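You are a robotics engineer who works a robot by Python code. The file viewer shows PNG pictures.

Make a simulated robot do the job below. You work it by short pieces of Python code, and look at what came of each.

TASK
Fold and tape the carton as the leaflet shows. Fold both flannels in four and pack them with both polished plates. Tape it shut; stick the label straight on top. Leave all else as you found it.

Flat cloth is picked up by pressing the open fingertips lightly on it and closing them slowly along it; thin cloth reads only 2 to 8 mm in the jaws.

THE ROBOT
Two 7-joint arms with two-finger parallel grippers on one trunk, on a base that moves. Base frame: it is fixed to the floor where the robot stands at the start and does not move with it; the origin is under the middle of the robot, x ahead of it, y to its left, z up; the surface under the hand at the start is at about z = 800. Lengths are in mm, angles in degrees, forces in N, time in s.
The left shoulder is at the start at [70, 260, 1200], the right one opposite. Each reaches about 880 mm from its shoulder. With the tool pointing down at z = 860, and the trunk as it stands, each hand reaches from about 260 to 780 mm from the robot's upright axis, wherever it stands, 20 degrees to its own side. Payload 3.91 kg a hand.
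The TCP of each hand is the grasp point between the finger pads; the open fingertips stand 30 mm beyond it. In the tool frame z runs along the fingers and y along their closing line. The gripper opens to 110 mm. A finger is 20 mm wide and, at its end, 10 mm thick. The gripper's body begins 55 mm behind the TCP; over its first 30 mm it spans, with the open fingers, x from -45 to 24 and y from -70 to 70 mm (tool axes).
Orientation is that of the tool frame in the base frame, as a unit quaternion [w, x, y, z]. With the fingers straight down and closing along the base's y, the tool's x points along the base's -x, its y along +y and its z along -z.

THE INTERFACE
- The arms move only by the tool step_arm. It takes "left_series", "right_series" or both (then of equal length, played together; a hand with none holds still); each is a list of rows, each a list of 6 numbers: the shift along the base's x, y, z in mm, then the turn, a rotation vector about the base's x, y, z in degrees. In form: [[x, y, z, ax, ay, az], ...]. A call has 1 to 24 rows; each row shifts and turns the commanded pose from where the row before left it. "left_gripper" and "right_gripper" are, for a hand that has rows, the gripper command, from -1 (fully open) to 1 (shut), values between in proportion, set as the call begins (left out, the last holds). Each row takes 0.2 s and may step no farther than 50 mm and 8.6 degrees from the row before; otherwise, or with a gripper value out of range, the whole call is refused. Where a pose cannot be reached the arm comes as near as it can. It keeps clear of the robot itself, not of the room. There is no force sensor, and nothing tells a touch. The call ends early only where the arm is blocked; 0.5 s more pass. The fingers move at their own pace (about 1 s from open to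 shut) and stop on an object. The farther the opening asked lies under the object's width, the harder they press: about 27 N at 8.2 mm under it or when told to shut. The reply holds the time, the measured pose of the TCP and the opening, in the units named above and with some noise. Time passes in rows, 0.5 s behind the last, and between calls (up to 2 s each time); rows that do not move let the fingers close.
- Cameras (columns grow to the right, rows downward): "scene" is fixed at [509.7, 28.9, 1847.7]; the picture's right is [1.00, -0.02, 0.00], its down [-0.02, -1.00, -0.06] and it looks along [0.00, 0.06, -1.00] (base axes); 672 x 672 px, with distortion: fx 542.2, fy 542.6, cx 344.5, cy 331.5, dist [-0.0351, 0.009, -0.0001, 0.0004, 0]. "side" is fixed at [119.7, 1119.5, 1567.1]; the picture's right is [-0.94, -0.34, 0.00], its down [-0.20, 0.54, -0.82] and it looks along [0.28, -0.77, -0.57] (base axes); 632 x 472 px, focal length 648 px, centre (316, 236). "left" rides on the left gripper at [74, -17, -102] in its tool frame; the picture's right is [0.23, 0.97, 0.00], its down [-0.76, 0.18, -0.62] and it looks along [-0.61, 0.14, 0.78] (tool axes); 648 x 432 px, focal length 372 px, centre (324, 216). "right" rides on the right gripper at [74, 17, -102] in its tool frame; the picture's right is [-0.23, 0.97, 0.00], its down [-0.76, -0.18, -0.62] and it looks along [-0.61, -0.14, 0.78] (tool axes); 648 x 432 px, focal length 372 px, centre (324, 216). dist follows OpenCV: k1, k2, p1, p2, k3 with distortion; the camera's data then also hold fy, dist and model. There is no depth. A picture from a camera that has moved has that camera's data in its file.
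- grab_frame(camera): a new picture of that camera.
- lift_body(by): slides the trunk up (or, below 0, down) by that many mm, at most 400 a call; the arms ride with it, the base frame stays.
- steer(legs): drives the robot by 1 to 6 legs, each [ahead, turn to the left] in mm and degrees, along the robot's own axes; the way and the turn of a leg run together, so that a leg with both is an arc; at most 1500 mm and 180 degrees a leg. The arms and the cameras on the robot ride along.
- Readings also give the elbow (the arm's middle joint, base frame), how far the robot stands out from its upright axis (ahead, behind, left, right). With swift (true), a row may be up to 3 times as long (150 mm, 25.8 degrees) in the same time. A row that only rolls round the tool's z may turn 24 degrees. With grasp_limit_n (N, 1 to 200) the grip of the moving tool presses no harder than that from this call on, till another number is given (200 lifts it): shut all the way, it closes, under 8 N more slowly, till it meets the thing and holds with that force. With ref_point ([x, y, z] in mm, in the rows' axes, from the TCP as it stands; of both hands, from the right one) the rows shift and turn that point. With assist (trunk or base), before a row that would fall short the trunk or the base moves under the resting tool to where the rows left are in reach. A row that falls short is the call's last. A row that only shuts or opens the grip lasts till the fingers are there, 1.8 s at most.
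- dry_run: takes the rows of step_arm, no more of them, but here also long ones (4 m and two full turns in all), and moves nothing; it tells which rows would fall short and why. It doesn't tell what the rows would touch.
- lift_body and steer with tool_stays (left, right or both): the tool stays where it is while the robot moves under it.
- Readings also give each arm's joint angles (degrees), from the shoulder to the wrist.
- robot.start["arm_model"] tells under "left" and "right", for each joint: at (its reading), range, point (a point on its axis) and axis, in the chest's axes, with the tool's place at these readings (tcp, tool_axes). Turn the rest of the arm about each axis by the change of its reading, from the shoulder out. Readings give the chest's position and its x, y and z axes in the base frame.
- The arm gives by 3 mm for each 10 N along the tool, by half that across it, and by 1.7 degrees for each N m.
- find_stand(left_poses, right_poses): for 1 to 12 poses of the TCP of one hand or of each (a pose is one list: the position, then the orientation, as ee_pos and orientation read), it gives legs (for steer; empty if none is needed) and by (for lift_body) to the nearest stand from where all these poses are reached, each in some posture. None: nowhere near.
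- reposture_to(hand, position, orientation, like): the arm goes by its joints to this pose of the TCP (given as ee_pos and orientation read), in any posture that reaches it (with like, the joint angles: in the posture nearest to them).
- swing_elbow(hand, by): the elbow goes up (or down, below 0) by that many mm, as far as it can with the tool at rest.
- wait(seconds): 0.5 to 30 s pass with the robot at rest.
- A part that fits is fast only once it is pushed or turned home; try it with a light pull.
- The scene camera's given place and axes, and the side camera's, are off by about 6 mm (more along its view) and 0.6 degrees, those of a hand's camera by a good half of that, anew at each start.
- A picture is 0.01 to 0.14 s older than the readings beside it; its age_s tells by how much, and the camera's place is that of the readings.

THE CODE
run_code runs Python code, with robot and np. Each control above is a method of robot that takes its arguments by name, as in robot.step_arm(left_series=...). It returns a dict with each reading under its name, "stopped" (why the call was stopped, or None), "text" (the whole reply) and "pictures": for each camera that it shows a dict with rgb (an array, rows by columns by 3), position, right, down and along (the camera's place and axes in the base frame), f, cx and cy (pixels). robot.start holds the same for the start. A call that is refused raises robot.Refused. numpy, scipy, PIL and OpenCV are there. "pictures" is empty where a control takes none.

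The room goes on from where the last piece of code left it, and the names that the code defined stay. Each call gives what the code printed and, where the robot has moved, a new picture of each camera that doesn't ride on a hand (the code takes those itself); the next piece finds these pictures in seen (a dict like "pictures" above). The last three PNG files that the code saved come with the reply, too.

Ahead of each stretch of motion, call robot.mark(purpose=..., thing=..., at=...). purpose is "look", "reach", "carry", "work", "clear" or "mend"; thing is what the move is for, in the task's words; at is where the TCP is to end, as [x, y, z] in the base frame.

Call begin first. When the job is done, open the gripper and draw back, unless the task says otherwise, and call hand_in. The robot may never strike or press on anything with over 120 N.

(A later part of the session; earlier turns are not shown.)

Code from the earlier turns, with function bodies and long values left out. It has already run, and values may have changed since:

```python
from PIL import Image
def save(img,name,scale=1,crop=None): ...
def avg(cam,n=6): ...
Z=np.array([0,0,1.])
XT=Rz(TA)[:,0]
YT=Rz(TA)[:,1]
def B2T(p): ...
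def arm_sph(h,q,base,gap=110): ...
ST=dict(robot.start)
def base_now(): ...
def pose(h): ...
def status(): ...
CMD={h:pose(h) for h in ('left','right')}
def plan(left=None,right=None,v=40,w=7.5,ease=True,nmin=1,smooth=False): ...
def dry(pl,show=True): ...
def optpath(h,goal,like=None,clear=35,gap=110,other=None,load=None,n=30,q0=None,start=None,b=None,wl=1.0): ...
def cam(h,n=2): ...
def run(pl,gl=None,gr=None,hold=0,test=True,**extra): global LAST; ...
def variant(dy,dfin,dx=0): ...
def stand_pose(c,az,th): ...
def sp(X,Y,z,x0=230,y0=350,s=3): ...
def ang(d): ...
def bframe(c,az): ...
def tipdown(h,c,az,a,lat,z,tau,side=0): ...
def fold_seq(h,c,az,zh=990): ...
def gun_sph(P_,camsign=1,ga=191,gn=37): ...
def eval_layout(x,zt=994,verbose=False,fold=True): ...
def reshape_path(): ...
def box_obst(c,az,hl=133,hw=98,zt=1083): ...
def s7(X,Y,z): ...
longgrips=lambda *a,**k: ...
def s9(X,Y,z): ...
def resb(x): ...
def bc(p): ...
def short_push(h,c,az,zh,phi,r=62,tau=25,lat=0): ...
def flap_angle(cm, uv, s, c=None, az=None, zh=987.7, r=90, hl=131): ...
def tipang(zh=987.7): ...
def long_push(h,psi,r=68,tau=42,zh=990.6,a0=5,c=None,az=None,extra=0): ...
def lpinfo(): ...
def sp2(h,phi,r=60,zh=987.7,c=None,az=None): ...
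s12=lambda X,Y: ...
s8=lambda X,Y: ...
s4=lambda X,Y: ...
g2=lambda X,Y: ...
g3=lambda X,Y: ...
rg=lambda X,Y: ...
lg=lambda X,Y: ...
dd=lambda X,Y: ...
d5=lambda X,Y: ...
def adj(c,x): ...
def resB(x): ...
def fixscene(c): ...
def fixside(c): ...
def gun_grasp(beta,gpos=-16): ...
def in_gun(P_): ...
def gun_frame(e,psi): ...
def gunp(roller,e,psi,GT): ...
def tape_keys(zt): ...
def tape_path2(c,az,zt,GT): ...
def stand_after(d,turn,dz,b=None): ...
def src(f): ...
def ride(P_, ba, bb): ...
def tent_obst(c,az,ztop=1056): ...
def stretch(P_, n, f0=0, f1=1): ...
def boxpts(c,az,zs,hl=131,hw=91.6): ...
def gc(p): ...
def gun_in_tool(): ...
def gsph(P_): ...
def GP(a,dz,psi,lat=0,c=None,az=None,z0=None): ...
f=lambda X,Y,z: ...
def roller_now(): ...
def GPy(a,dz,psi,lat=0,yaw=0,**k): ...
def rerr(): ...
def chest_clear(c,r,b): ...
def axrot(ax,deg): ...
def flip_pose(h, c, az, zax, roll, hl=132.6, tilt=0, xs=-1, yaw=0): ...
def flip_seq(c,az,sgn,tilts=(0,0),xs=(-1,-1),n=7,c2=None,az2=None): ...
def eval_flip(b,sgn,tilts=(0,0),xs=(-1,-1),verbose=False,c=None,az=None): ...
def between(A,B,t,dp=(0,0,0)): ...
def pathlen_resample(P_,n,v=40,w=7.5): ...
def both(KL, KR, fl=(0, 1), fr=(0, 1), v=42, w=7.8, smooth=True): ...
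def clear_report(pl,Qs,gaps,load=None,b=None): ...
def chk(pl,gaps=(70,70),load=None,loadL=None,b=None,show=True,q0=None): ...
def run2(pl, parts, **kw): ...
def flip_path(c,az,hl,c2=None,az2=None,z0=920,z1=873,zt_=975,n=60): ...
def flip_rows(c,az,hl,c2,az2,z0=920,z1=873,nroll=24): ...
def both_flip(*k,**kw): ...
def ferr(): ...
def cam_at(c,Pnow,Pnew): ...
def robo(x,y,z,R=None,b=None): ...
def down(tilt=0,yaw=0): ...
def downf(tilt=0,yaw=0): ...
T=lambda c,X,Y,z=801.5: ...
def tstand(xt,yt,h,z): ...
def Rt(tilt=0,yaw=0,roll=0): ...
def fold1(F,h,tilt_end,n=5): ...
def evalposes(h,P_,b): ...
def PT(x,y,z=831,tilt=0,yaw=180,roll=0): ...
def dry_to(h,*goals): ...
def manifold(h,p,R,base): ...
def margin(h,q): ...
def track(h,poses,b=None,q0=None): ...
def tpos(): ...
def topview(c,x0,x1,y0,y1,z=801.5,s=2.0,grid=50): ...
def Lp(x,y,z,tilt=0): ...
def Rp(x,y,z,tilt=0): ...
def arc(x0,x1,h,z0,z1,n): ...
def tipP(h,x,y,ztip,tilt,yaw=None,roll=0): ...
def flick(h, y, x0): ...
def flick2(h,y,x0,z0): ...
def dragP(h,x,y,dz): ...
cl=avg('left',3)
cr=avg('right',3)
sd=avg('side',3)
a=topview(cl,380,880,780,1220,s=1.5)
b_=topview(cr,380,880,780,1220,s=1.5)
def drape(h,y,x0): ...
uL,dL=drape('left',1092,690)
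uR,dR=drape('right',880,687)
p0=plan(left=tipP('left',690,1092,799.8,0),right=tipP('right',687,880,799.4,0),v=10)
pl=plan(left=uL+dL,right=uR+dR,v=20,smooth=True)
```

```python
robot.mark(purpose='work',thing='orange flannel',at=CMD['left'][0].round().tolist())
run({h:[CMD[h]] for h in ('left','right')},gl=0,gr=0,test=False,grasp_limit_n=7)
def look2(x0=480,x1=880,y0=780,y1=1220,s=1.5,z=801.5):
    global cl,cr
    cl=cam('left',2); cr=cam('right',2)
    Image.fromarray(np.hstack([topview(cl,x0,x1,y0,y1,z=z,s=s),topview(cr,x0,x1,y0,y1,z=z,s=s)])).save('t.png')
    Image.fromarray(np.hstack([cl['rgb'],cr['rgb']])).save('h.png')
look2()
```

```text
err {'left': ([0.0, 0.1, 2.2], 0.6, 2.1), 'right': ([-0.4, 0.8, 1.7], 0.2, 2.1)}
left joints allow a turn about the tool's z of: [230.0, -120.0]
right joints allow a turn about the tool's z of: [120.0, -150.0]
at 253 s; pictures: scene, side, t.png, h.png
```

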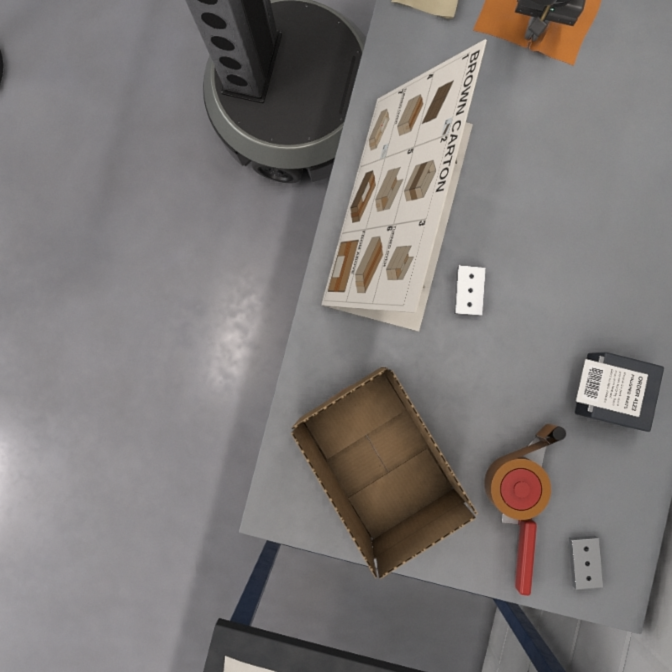

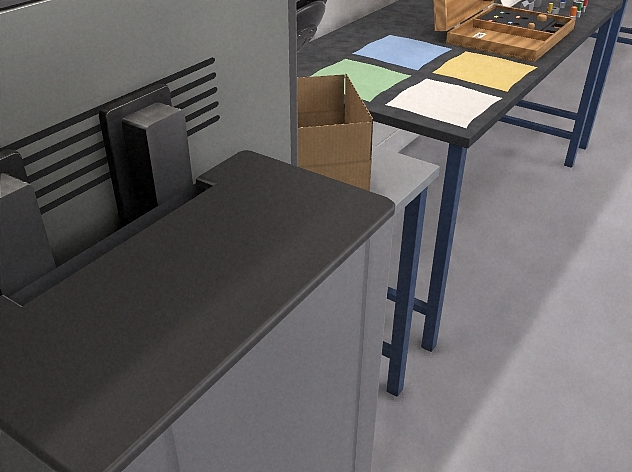

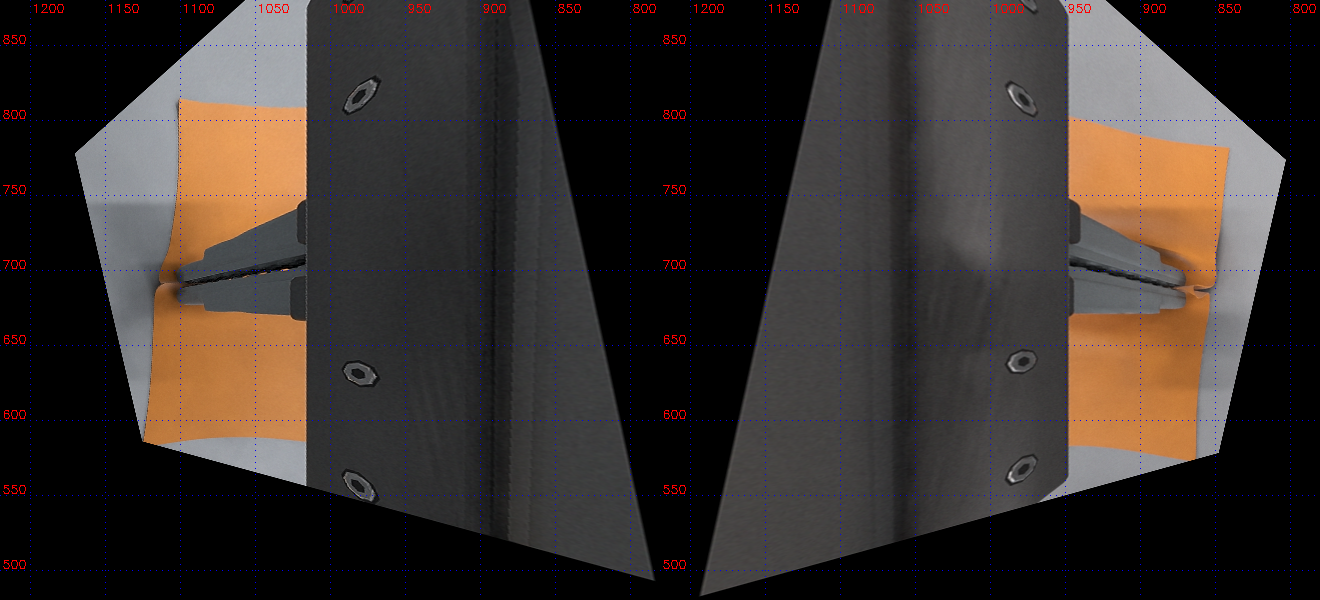

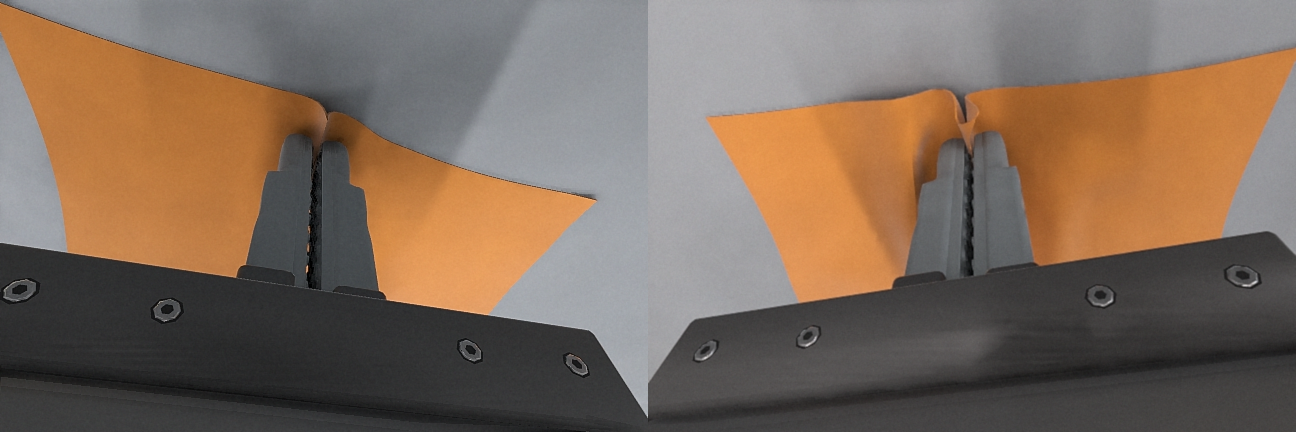

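```python
pl=plan(left=uL,right=uR,v=22,smooth=True); chk(pl,gaps=(3,3))
robot.mark(purpose='work',thing='orange flannel',at=uL[-1][0].round().tolist())
run(pl); look2()
```

```text
n 8 {'Ltable': (6, 0), 'Rtable': (6, 0)} {'left': (12, [76, 5, -107, 53, -64, -5, 50]), 'right': (16, [40, -7, -7, 56, -58, -92, -21])}
err {'left': ([-0.9, 0.4, -0.2], 0.4, 2.1), 'right': ([-0.1, 0.3, 0.6], 0.2, 2.3)}
left joints allow a turn about the tool's z of: [250.0, -300.0]
right joints allow a turn about the tool's z of: [270.0, -250.0]
at 255 s; pictures: scene, side, t.png, h.png
```

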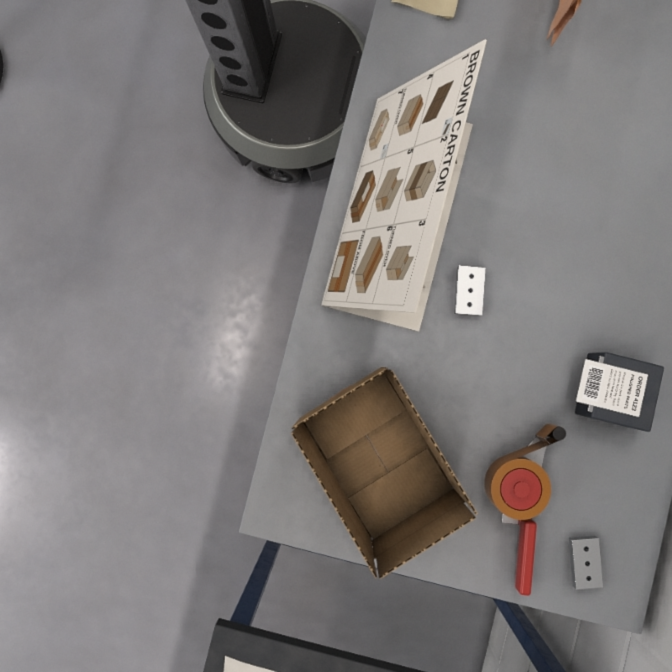

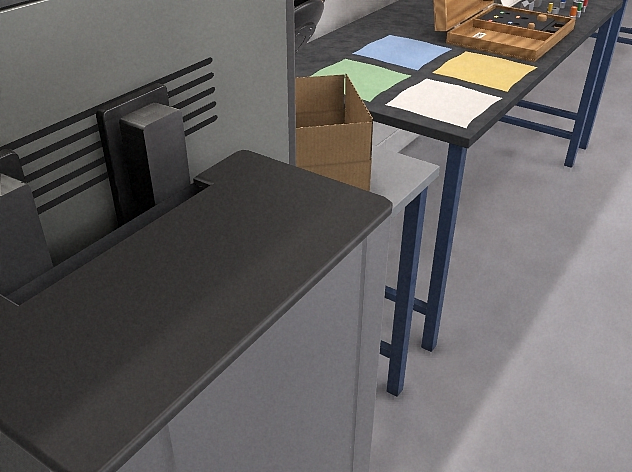

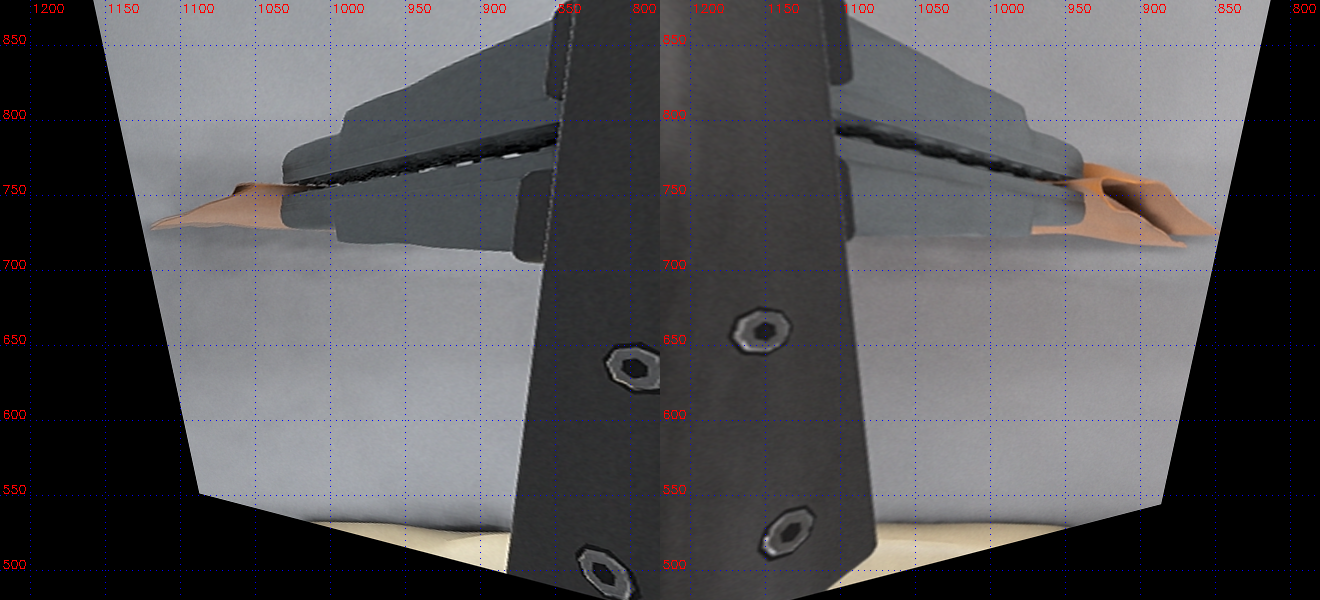

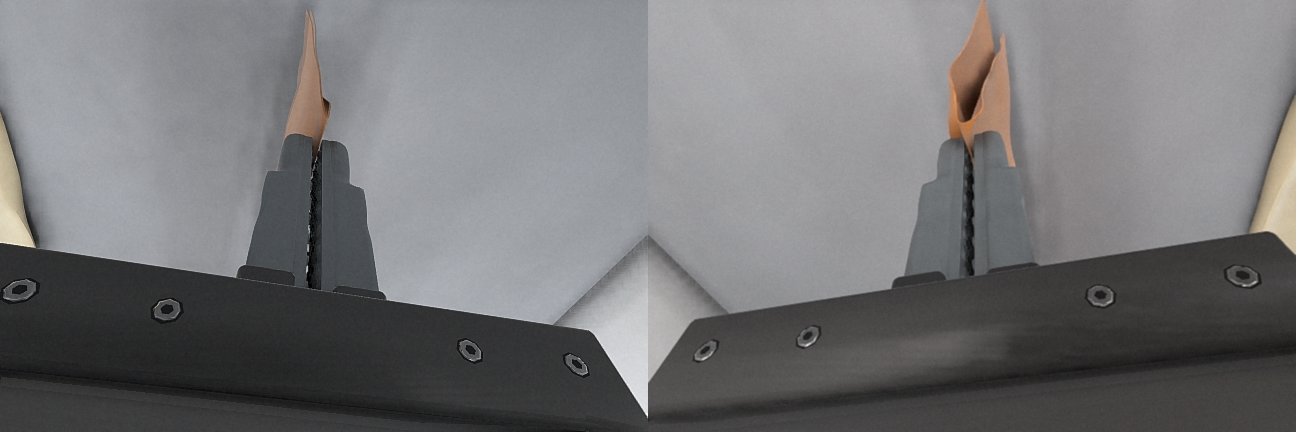

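```python
K2=[(712,933,9),(690,916,13),(660,888,18),(628,858,23),(600,831,28),(585,817,31),(577,812,32)]
dL=[tipP('left',x,1093,z,t) for x,z,t in K2];dR=[tipP('right',x,879,z,t) for x,z,t in K2]
pl=plan(left=dL,right=dR,v=20,smooth=True); chk(pl,gaps=(3,3))
robot.mark(purpose='work',thing='orange flannel',at=dL[-1][0].round().tolist())
run(pl); look2(420,820)
```

```text
n 12 {'Ltable': (3, 11), 'Rtable': (3, 11)} {'left': (21, [57, 15, -121, 89, -28, -60, 56]), 'right': (17, [31, 22, -85, 89, -1, -68, -3])}
err {'left': ([-1.2, -0.1, 0.5], 0.5, 2.1), 'right': ([-0.1, 0.6, 0.9], 0.5, 2.3)}
left joints allow a turn about the tool's z of: [260.0, -270.0]
right joints allow a turn about the tool's z of: [180.0, -260.0]
at 258 s; pictures: scene, side, t.png, h.png
```

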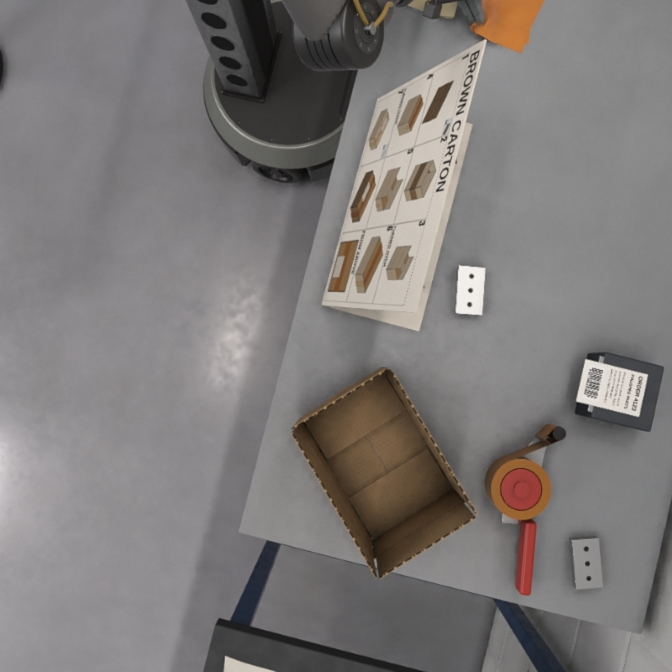

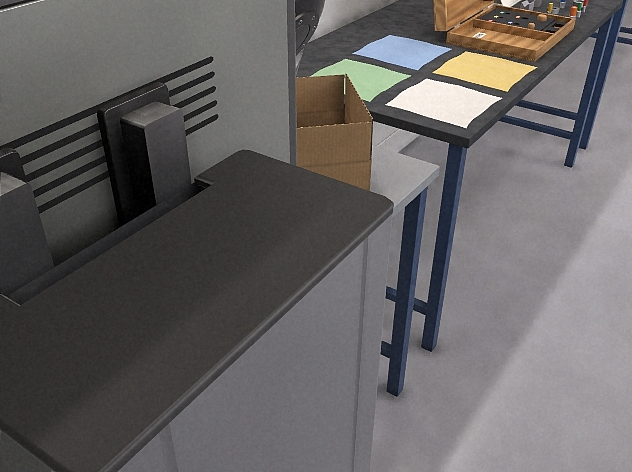

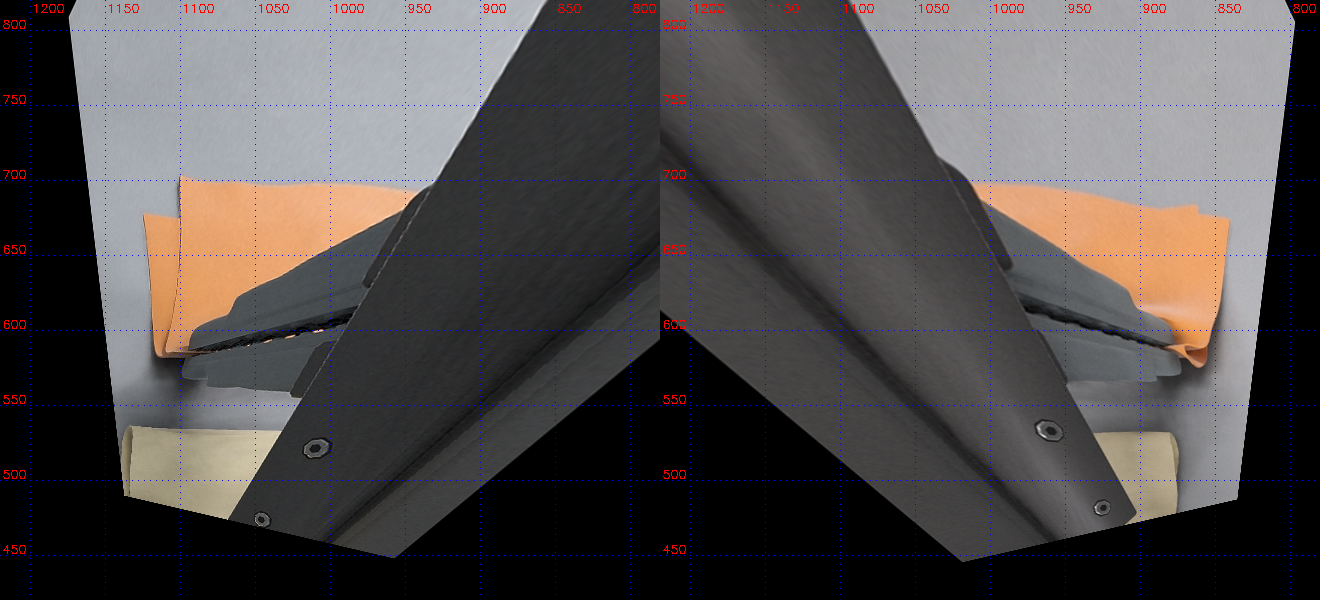

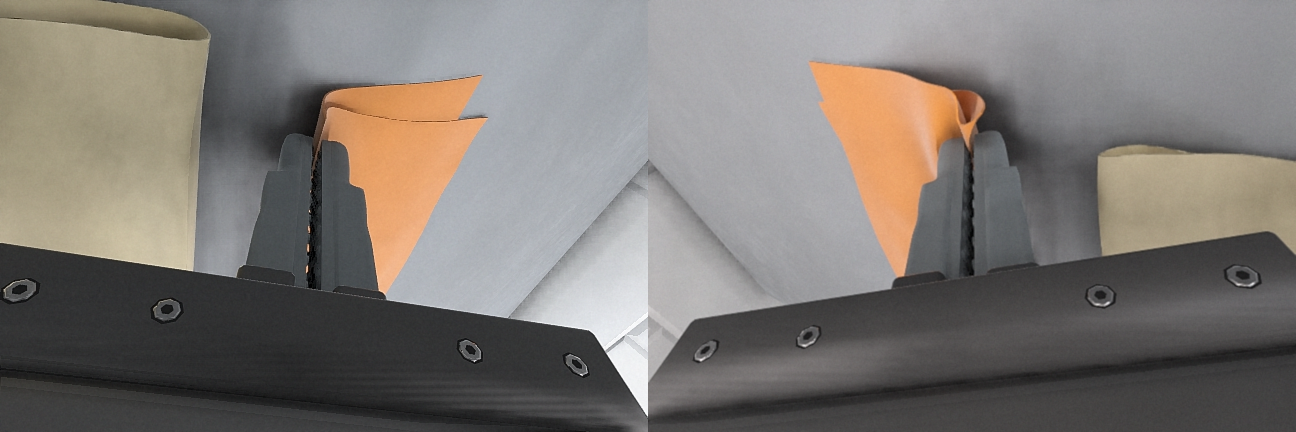

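```python
robot.mark(purpose='clear',thing='orange flannel',at=tipP('left',600,1093,870,5)[0].round().tolist())
K=[(575,813,32),(568,815,32),(556,819,32),(546,829,29),(552,852,20),(580,872,8),(610,875,0)]
pl=plan(left=[tipP('left',x,1093,z,t) for x,z,t in K],right=[tipP('right',x,879,z,t) for x,z,t in K],v=14,w=5,smooth=True)
pl={h:[CMD[h]]*2+pl[h] for h in pl}
chk(pl,gaps=(14,14))
run(pl,gl=14,gr=14); look2(420,820)
```

```text
n 14 {'Ltable': (0, 0), 'Rtable': (0, 0)} {'left': (14, [63, 12, -96, 70, -70, -21, 55]), 'right': (13, [20, -10, -5, 76, -48, -100, -35])}
err {'left': ([-0.6, -0.9, 0.5], 0.2, 14.1), 'right': ([-0.1, 0.6, 1.2], 0.2, 14.2)}
left joints allow a turn about the tool's z of: [250.0, -120.0]
right joints allow a turn about the tool's z of: [300.0, -30.0]
at 262 s; pictures: scene, side, t.png, h.png
```

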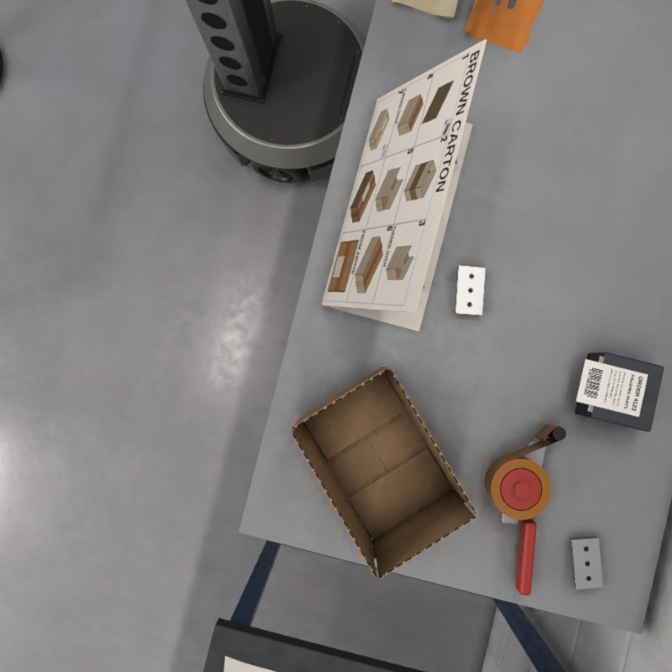

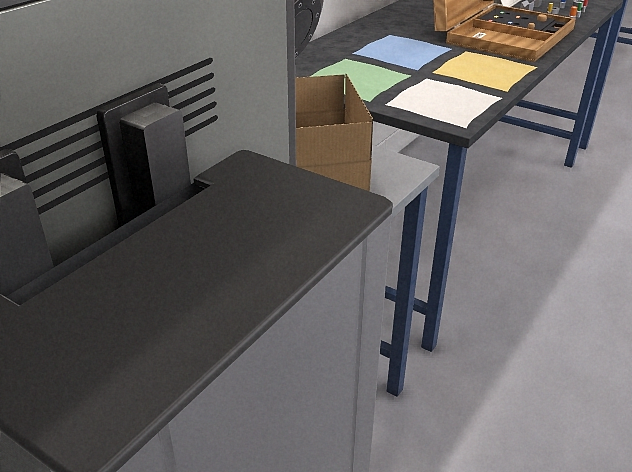

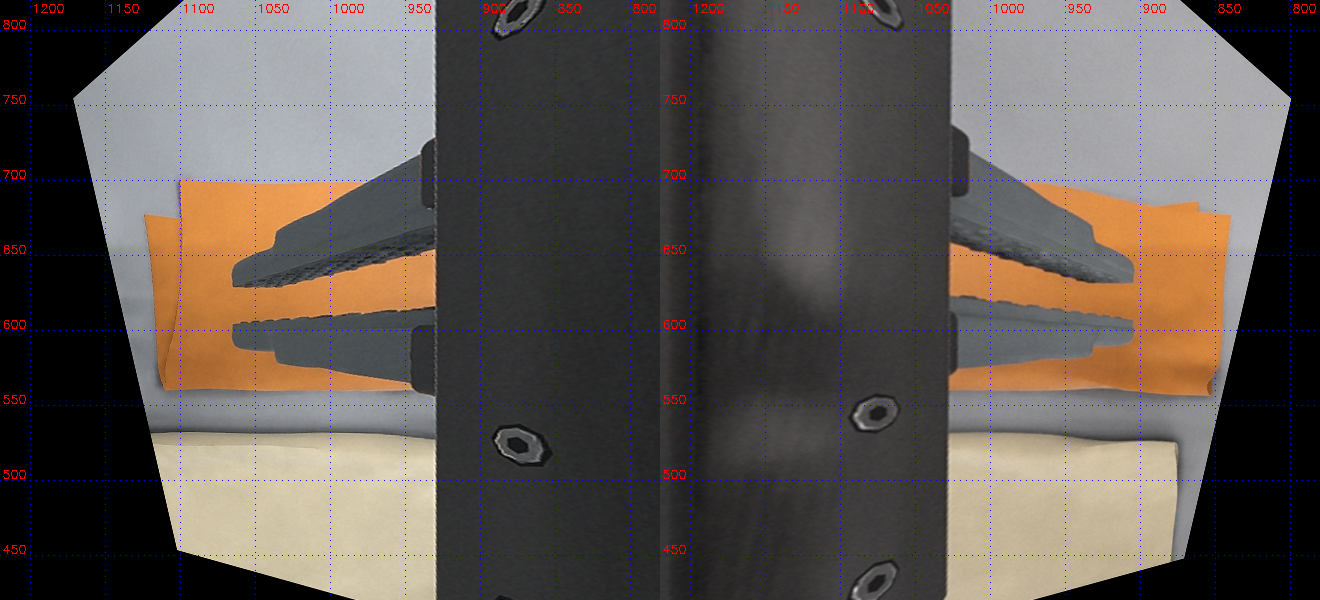

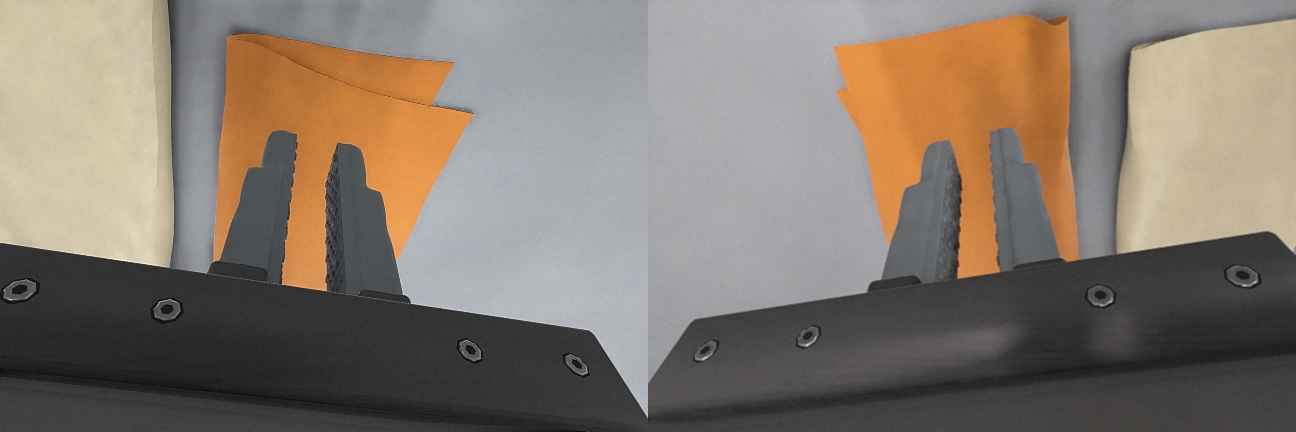

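```python
a=topview(cl,640,720,1040,1140,z=802,s=6,grid=10); b_=topview(cr,640,720,820,920,z=802,s=6,grid=10)
Image.fromarray(np.hstack([a,b_])).save('t.png')
K=[tipP('left',x,y,z,t) for x,y,z,t in [(660,1090,862,4),(698,1087,832,7),(706,1086,812,7),(706,1086,802.6,7)]]
pl=plan(left=K,v=22,smooth=True); chk(pl,gaps=(14,14)); dry(pl)
```

```text
n 7 {'Ltable': (-3, 6)} {'left': (16, [59, -7, -107, 19, -51, -3, 30])}
every row is in reach
at 262 s; pictures: scene, side, t.png
```

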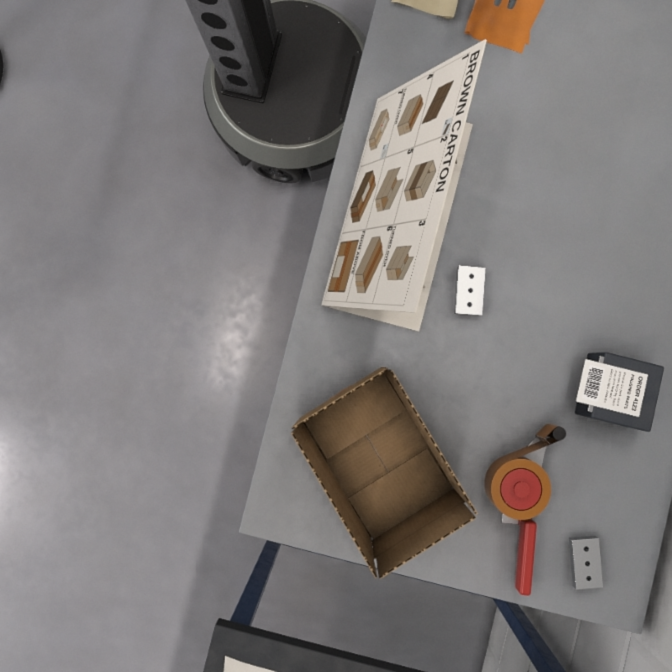

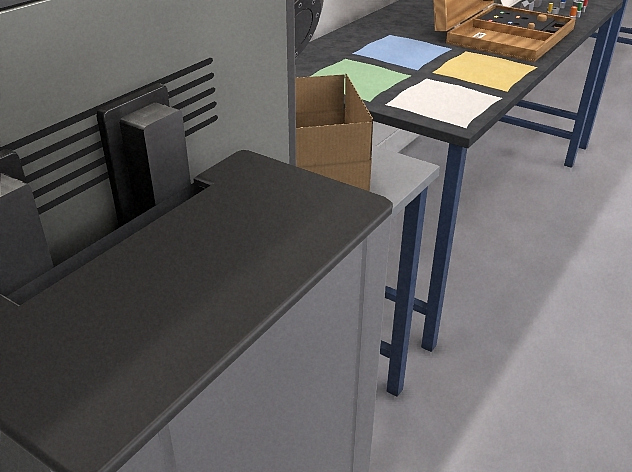

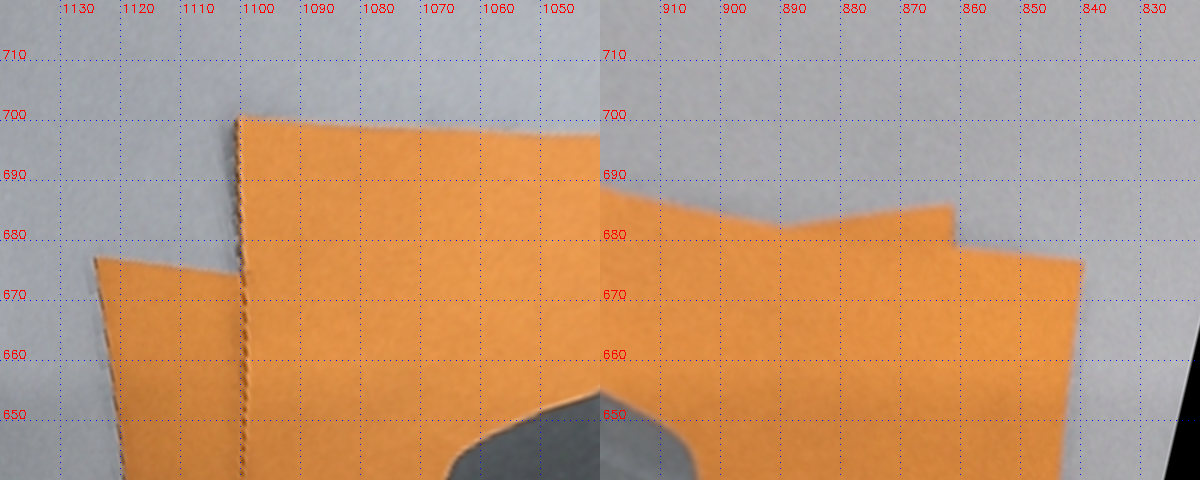

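```python
robot.mark(purpose='mend',thing='orange flannel',at=K[-1][0].round().tolist())
run(pl); print(B2T(pose('left')[0]+30*pose('left')[1][:,2]).round(1))
pl=plan(left=[tipP('left',699,1099,802.6,7),tipP('left',689,1109,802.6,7)],v=7); 
run(pl); print(B2T(pose('left')[0]+30*pose('left')[1][:,2]).round(1)); look2(480,780,s=1.6)
```

```text
err {'left': ([-0.8, -0.8, 1.4], 0.3, 13.9)}
left joints allow a turn about the tool's z of: [240.0, -260.0]
[ 705.5 1084.9  804. ]
err {'left': ([0.3, -0.8, 1.3], 0.2, 14.1)}
left joints allow a turn about the tool's z of: [240.0, -270.0]
[ 689.5 1108.1  803.9]
at 266 s; pictures: scene, side, t.png, h.png
```

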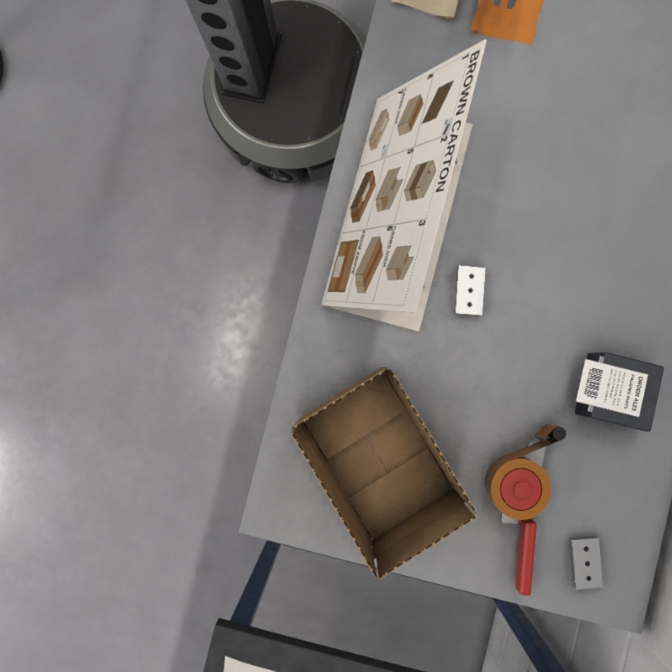

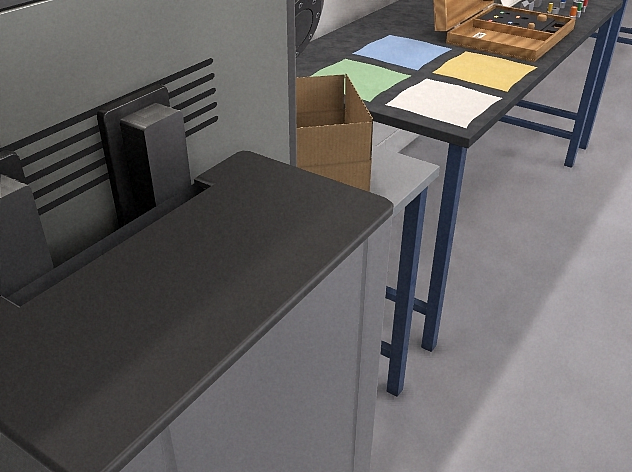

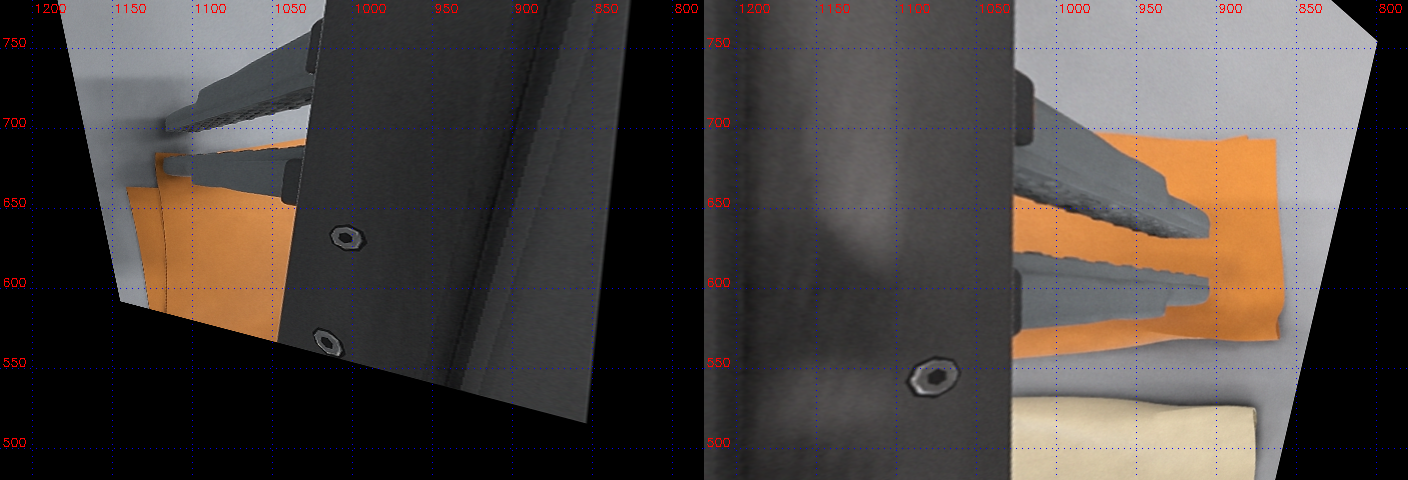

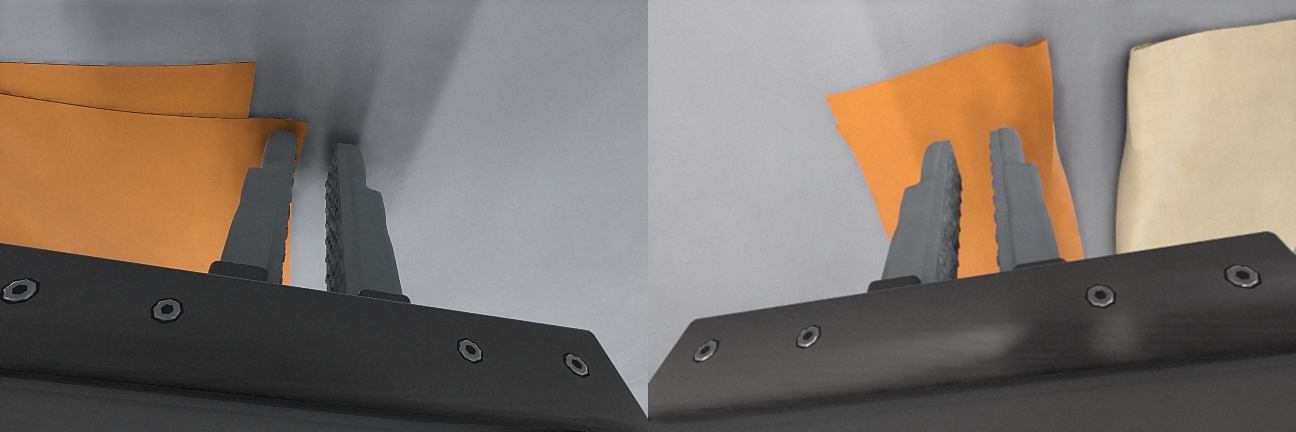

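```python
status()
print(np.round(Rt(0,180,0),2)); print(np.round(Rt(0,180,20)[:,2]@np.array([XT,YT,Z]).T,2))
```

```text
left [946.2 896.3 833.7] z [0.12, -0.04, -0.99] x [0.26, 0.97, -0.0] gap 14.1 q [60, 3, -103, 39, -52, -13, 35]
right [813.9 694.7 906.2] z [-0.0, -0.0, -1.0] x [-0.26, -0.97, 0.0] gap 14.2 q [18, -8, -11, 79, -26, -100, -51]
base [351.0, 915.4, -14.3, 1423.2] t 265.5
[[ 1.  -0.3  0. ]
 [-0.3 -1.   0. ]
 [ 0.   0.  -1. ]]
[-0.   0.3 -0.9]
at 266 s; pictures: none, as the robot has not moved
```

```python
def drape2(h,x,y,s,yaw,back=55,tl=0):
    # s=+1: laid toward the left, -1: toward the right
    up=[(0,830,0),(-0.25*back,880,0),(-0.7*back,925,3),(-back,940,6)]
    dn=[(-back+14,933,9),(-back+36,916,13),(-back+66,888,18),(-back+98,858,23),(-back+126,832,28),(-back+141,819,31),(-back+149,814,32)]
    f=lambda K:[tipP(h,x,y+s*d,z,tl,yaw,-s*r) for d,z,r in K]
    return f(up),f(dn)
for yaw in (180+4,4):
    g=tipP('right',621,996,801,0,yaw); pre=tipP('right',621,996,850,0,yaw)
    u,d=drape2('right',621,996,-1,yaw)
    pl=plan(right=[pre,g]+u+d,v=25); print(yaw)
    chk(pl,gaps=(44,44),q0={'left':[40,10,-90,70,-70,-21,55],'right':ST['right_joint angles']}); dry(pl)
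for yaw in (180,0):
    g=tipP('left',466,1008,801,0,yaw); pre=tipP('left',466,1008,860,0,yaw)
    u,d=drape2('left',466,1008,1,yaw)
    pl=plan(left=[tipP('left',680,1115,830,7),tipP('left',520,1170,880,0,-135 if yaw else -45),pre,g]+u+d,v=25); print(yaw)
    chk(pl,gaps=(44,44)); dry(pl)
print(Rt(0,184,0)[:,1]@np.array([XT,YT,Z]).T)
```

```text
184
n 30 {'pair': (9, 19), 'Ltable': (-27, 0), 'Rtable': (-6, 29), 'Rleaflet': (-21, 29)} {'right': (1, [27, 1, -1, 48, -67, -54, -120])}
right hand would fall short: row 4, 5, 6, 7, 8, 9, 10, 11, 12, 13, 14, 15, 16, 17, 18, 19, 20, 21, 22, 23, 24 (row 4: the arm would meet the robot's body; short by 9.0 mm and 7.0 degrees; another posture of the arm reaches the last pose; with assist the robot looks for a place from which the rows are in reach)
4
n 29 {'pair': (-11, 18), 'Ltable': (-27, 0), 'Rtable': (-6, 28), 'Rleaflet': (19, 28)} {'right': (-1, [22, -17, 31, 60, -38, -82, 12])}
right hand would fall short: row 3, 4, 5, 6, 7, 8, 9, 10, 11, 12, 13, 14, 15, 16, 17, 18, 19, 20, 21, 22, 23, 24 (row 3: the arm would meet the robot's body; short by 5.0 mm and 4.0 degrees; another posture of the arm reaches the last pose; with assist the robot looks for a place from which the rows are in reach)
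180
n 33 {'pair': (39, 23), 'Ltable': (-6, 32)} {'left': (12, [50, 36, -109, 94, -23, -11, -50])}
every row is in reach
0
n 33 {'ikerrl': (-22, 23), 'pair': (29, 22), 'Ltable': (-6, 32)} {'left': (0, [33, 37, -78, 92, -41, -16, 118])}
left hand would fall short: row 15, 16, 17, 18 (row 15: joint 5, 7 at its end (1 is at the shoulder); short by 5.0 mm and 0.0 degrees; another posture of the arm reaches the last pose; with assist the robot looks for a place from which the rows are in reach)
[ 0.1 -1.   0. ]
at 266 s; pictures: scene, side
```

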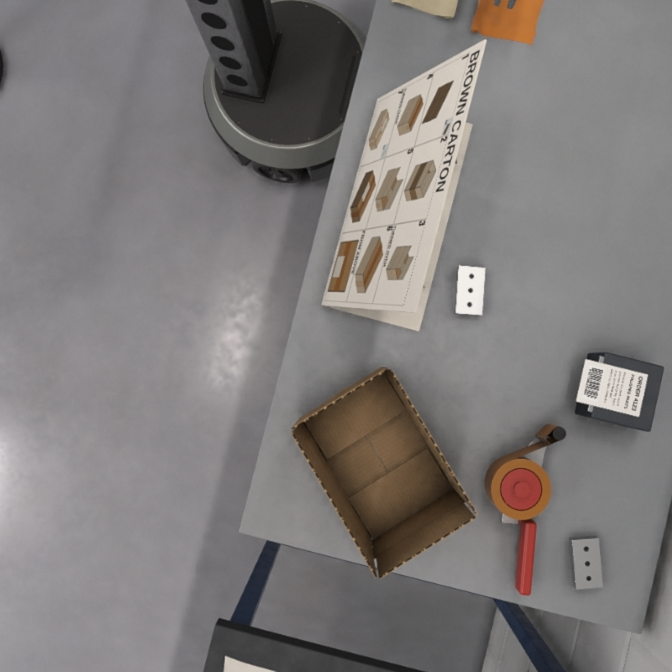

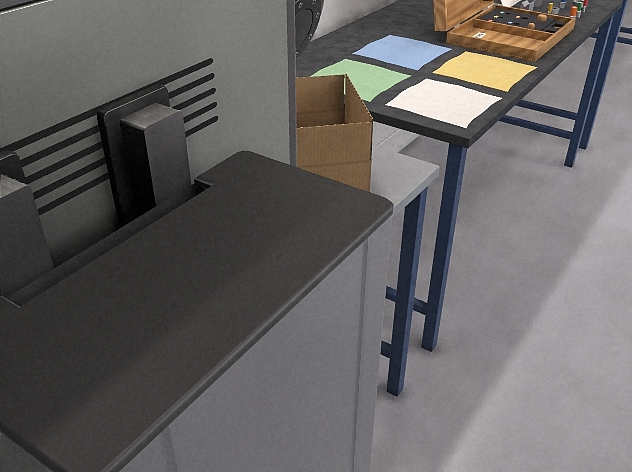

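```python
for x,y in [(585,900),(585,940),(585,980),(620,940),(620,980)]:
    pl=plan(right=[tipP('right',x,y,860,0),tipP('right',x,y,803,0)],v=25); print(x,y,end=' ')
    chk(pl,gaps=(44,44),q0={'left':[0,60,-90,70,-70,-21,55],'right':ST['right_joint angles']}); print(dry(pl,False)['text'][:150])
q,E=manifold('right',*CMD['right'],base_now()); m=margin('right',q)
for i in range(0,len(q),max(1,len(q)//24)): print(q[i].round().astype(int),E[i].round() if hasattr(E[i],'round') else E[i],m[i].round())
```

```text
585 900 n 5 {'Rtable': (-1, 4)} {'right': (15, [17, -5, -21, 69, -23, -86, -45])}
every row is in reach
585 940 n 6 {'Rtable': (-1, 5)} {'right': (13, [20, -8, -26, 64, -21, -85, -42])}
right hand would fall short: row 3 (row 3: the arm would meet the robot's body; short by 25.0 mm and 0.0 degrees; another posture of the arm reaches t
585 980 n 8 {'Rtable': (-1, 7)} {'right': (11, [23, -11, -30, 58, -18, -82, -40])}
right hand would fall short: row 3, 4, 5 (row 3: the arm would meet the robot's body; short by 23.0 mm and 0.0 degrees; another posture of the arm rea
620 940 n 6 {'Rtable': (-1, 5)} {'right': (13, [26, -9, -25, 54, -19, -81, -44])}
every row is in reach
620 980 n 8 {'Rtable': (-1, 7)} {'right': (10, [29, -13, -28, 47, -17, -78, -42])}
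right hand would fall short: row 2, 3, 4, 5 (row 2: the arm would meet the robot's body; short by 12.0 mm and 0.0 degrees; another posture of the arm 
[  27   -8  -39   66   81 -101 -132] [ 558.  668. 1104.] 3.0
[  26   -7  -38   69   72 -101 -124] [ 548.  663. 1097.] 12.0
[  24   -6  -37   72   63 -101 -116] [ 539.  660. 1092.] 14.0
[  23   -6  -34   75   53 -100 -108] [ 530.  657. 1087.] 15.0
[  20  -10   -5   76  -46 -100  -36] [ 522.  671. 1084.] 13.0
[  21  -10   -2   74  -56 -100  -28] [ 531.  671. 1088.] 13.0
[  23  -11    0   71  -66 -101  -20] [ 540.  670. 1093.] 12.0
[  25  -11    2   68  -75 -101  -12] [ 551.  668. 1099.] 9.0
[  27  -11    3   64  -83 -101   -4] [ 561.  665. 1106.] 1.0
[  20   -5  -31   78   37 -100  -96] [ 518.  656. 1081.] 15.0
[  19   -5  -27   79   26 -100  -88] [ 512.  657. 1078.] 15.0
[ 18  -6 -24  80  15 -99 -80] [ 508.  659. 1076.] 16.0
[ 18  -6 -21  80   4 -99 -72] [ 506.  661. 1076.] 16.0
[ 18  -7 -17  80  -7 -99 -64] [ 506.  664. 1076.] 16.0
[ 18  -8 -13  80 -19 -99 -56] [ 508.  666. 1077.] 15.0
[  19   -8  -10   79  -30 -100  -48] [ 513.  668. 1079.] 15.0
[  19   -9   -7   77  -41 -100  -40] [ 519.  670. 1082.] 14.0
[ 58  10 -84  67 -76 -29  52] [ 656.  529. 1226.] 8.0
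[  66   10 -101   70  -67  -17   60] [ 677.  528. 1263.] 17.0
[  73    7 -117   73  -58   -9   68] [ 696.  537. 1298.] 26.0
[  79    4 -130   76  -48   -2   76] [ 710.  555. 1329.] 17.0
[  83   -1 -143   78  -37    3   84] [ 721.  579. 1355.] 4.0
[  20   -9   -5   76  -44 -100  -37] [ 521.  671. 1083.] 14.0
[ 53  10 -71  65 -82 -38  47] [ 642.  536. 1201.] 2.0
[ 56  10 -78  66 -79 -32  50] [ 650.  532. 1215.] 5.0
[ 59  11 -85  68 -76 -28  53] [ 658.  528. 1229.] 8.0
[ 62  10 -93  69 -72 -22  56] [ 668.  527. 1245.] 12.0
[  66   10 -101   70  -68  -18   60] [ 677.  528. 1263.] 16.0
[  70    9 -109   72  -63  -12   64] [ 687.  532. 1282.] 21.0
[  74    7 -118   74  -57   -7   69] [ 698.  539. 1302.] 27.0
[  78    4 -129   75  -49   -2   75] [ 709.  552. 1325.] 18.0
[  83    0 -141   77  -39    2   83] [ 720.  575. 1351.] 6.0
at 266 s; pictures: scene, side
```

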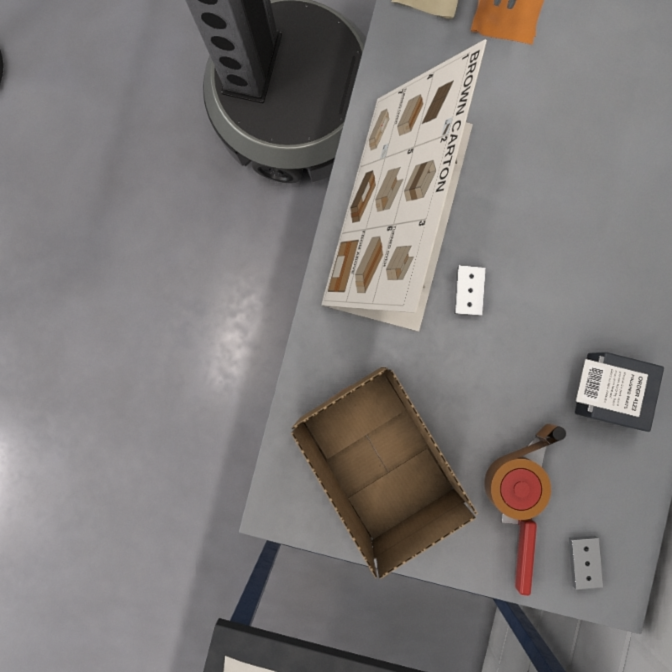

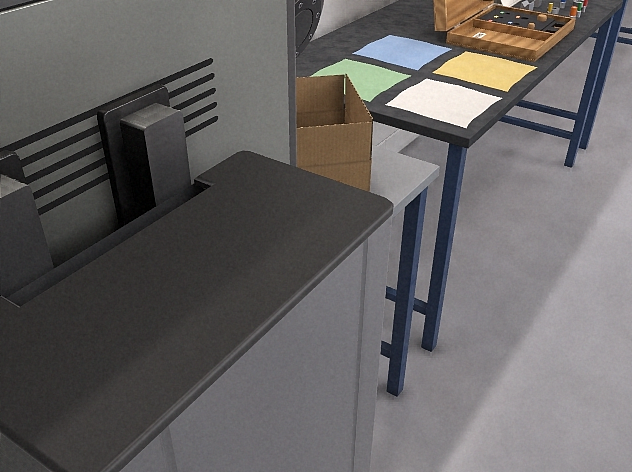

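```python
YO=184.4
pre=tipP('right',621,996,870,0,YO); g=tipP('right',621,996,801,0,YO)
for P_ in (pre,g):
    q,E=manifold('right',*P_,base_now()); m=margin('right',q); i=np.argsort(-m)[:40:8]; print(q[i].round().astype(int),m[i].round())
Lw=tipP('left',500,1190,890,0,-150)
KL=[tipP('left',688,1110,815,7),tipP('left',660,1135,850,6,-98),tipP('left',580,1175,885,3,-125),Lw]
pL=plan(left=KL,v=30,smooth=True); QL=chk(pL,gaps=(44,44)); 
oth=arm_sph('left',QL['left'][-1],base_now(),44)
PR=optpath('right',pre,like=[70,-5,-115,55,-50,-5,-25],gap=44,other=oth)
print([ (B2T(p+30*R[:,2]).round().tolist(),round(np.degrees(np.arccos(-R[2,2])))) for p,R in PR[::3]])
pl=both(KL,PR,fl=(0,0.7),fr=(0,1)); Q=chk(pl,gaps=(44,44)); dry(pl); print(Q['right'][::2].round().astype(int))
```

```text
[[  61  -10  -90   42  -71  -22  -46]
 [  44  -11  -41   41  -71  -68  -77]
 [  67  -11 -108   46  -65   -7  -35]
 [  40  -12  -31   45  -66  -78  -87]
 [  70  -12 -118   49  -60    0  -28]] [13. 12. 12. 11. 11.]
[[  39  -12  -40   33  -41  -65 -107]
 [  36  -13  -35   37  -34  -70 -116]
 [  46  -13  -55   23  -51  -50  -91]
 [  48  -15  -58   20  -52  -46  -88]
 [  28  -18  -27   44    8  -77 -160]] [11. 10. 10.  8.  5.]
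n 11 {'Ltable': (9, 0)} {'left': (21, [69, 30, -111, 105, -63, -26, 12])}
[([614.0, 882.0, 872.0], 3), ([626.0, 897.0, 866.0], 11), ([635.0, 915.0, 860.0], 16), ([641.0, 932.0, 856.0], 19), ([644.0, 948.0, 853.0], 19), ([643.0, 962.0, 852.0], 17), ([640.0, 972.0, 854.0], 14), ([635.0, 980.0, 857.0], 10), ([628.0, 987.0, 862.0], 6), ([623.0, 993.0, 868.0], 2)]
n 15 {'Ltable': (9, 0), 'Rtable': (43, 8)} {'left': (21, [68, 30, -111, 105, -63, -26, 12]), 'right': (12, [42, -11, -36, 43, -70, -72, -81])}
every row is in reach
[[ 19  -7 -13  79 -26 -99 -51]
 [ 20  -3 -24  78 -30 -93 -52]
 [ 23   1 -35  77 -33 -87 -54]
 [ 27   3 -43  75 -35 -79 -58]
 [ 29   3 -47  72 -40 -72 -65]
 [ 32   1 -44  67 -50 -68 -72]
 [ 37  -5 -38  55 -64 -69 -78]
 [ 42 -11 -36  43 -70 -72 -81]]
at 266 s; pictures: scene, side
```

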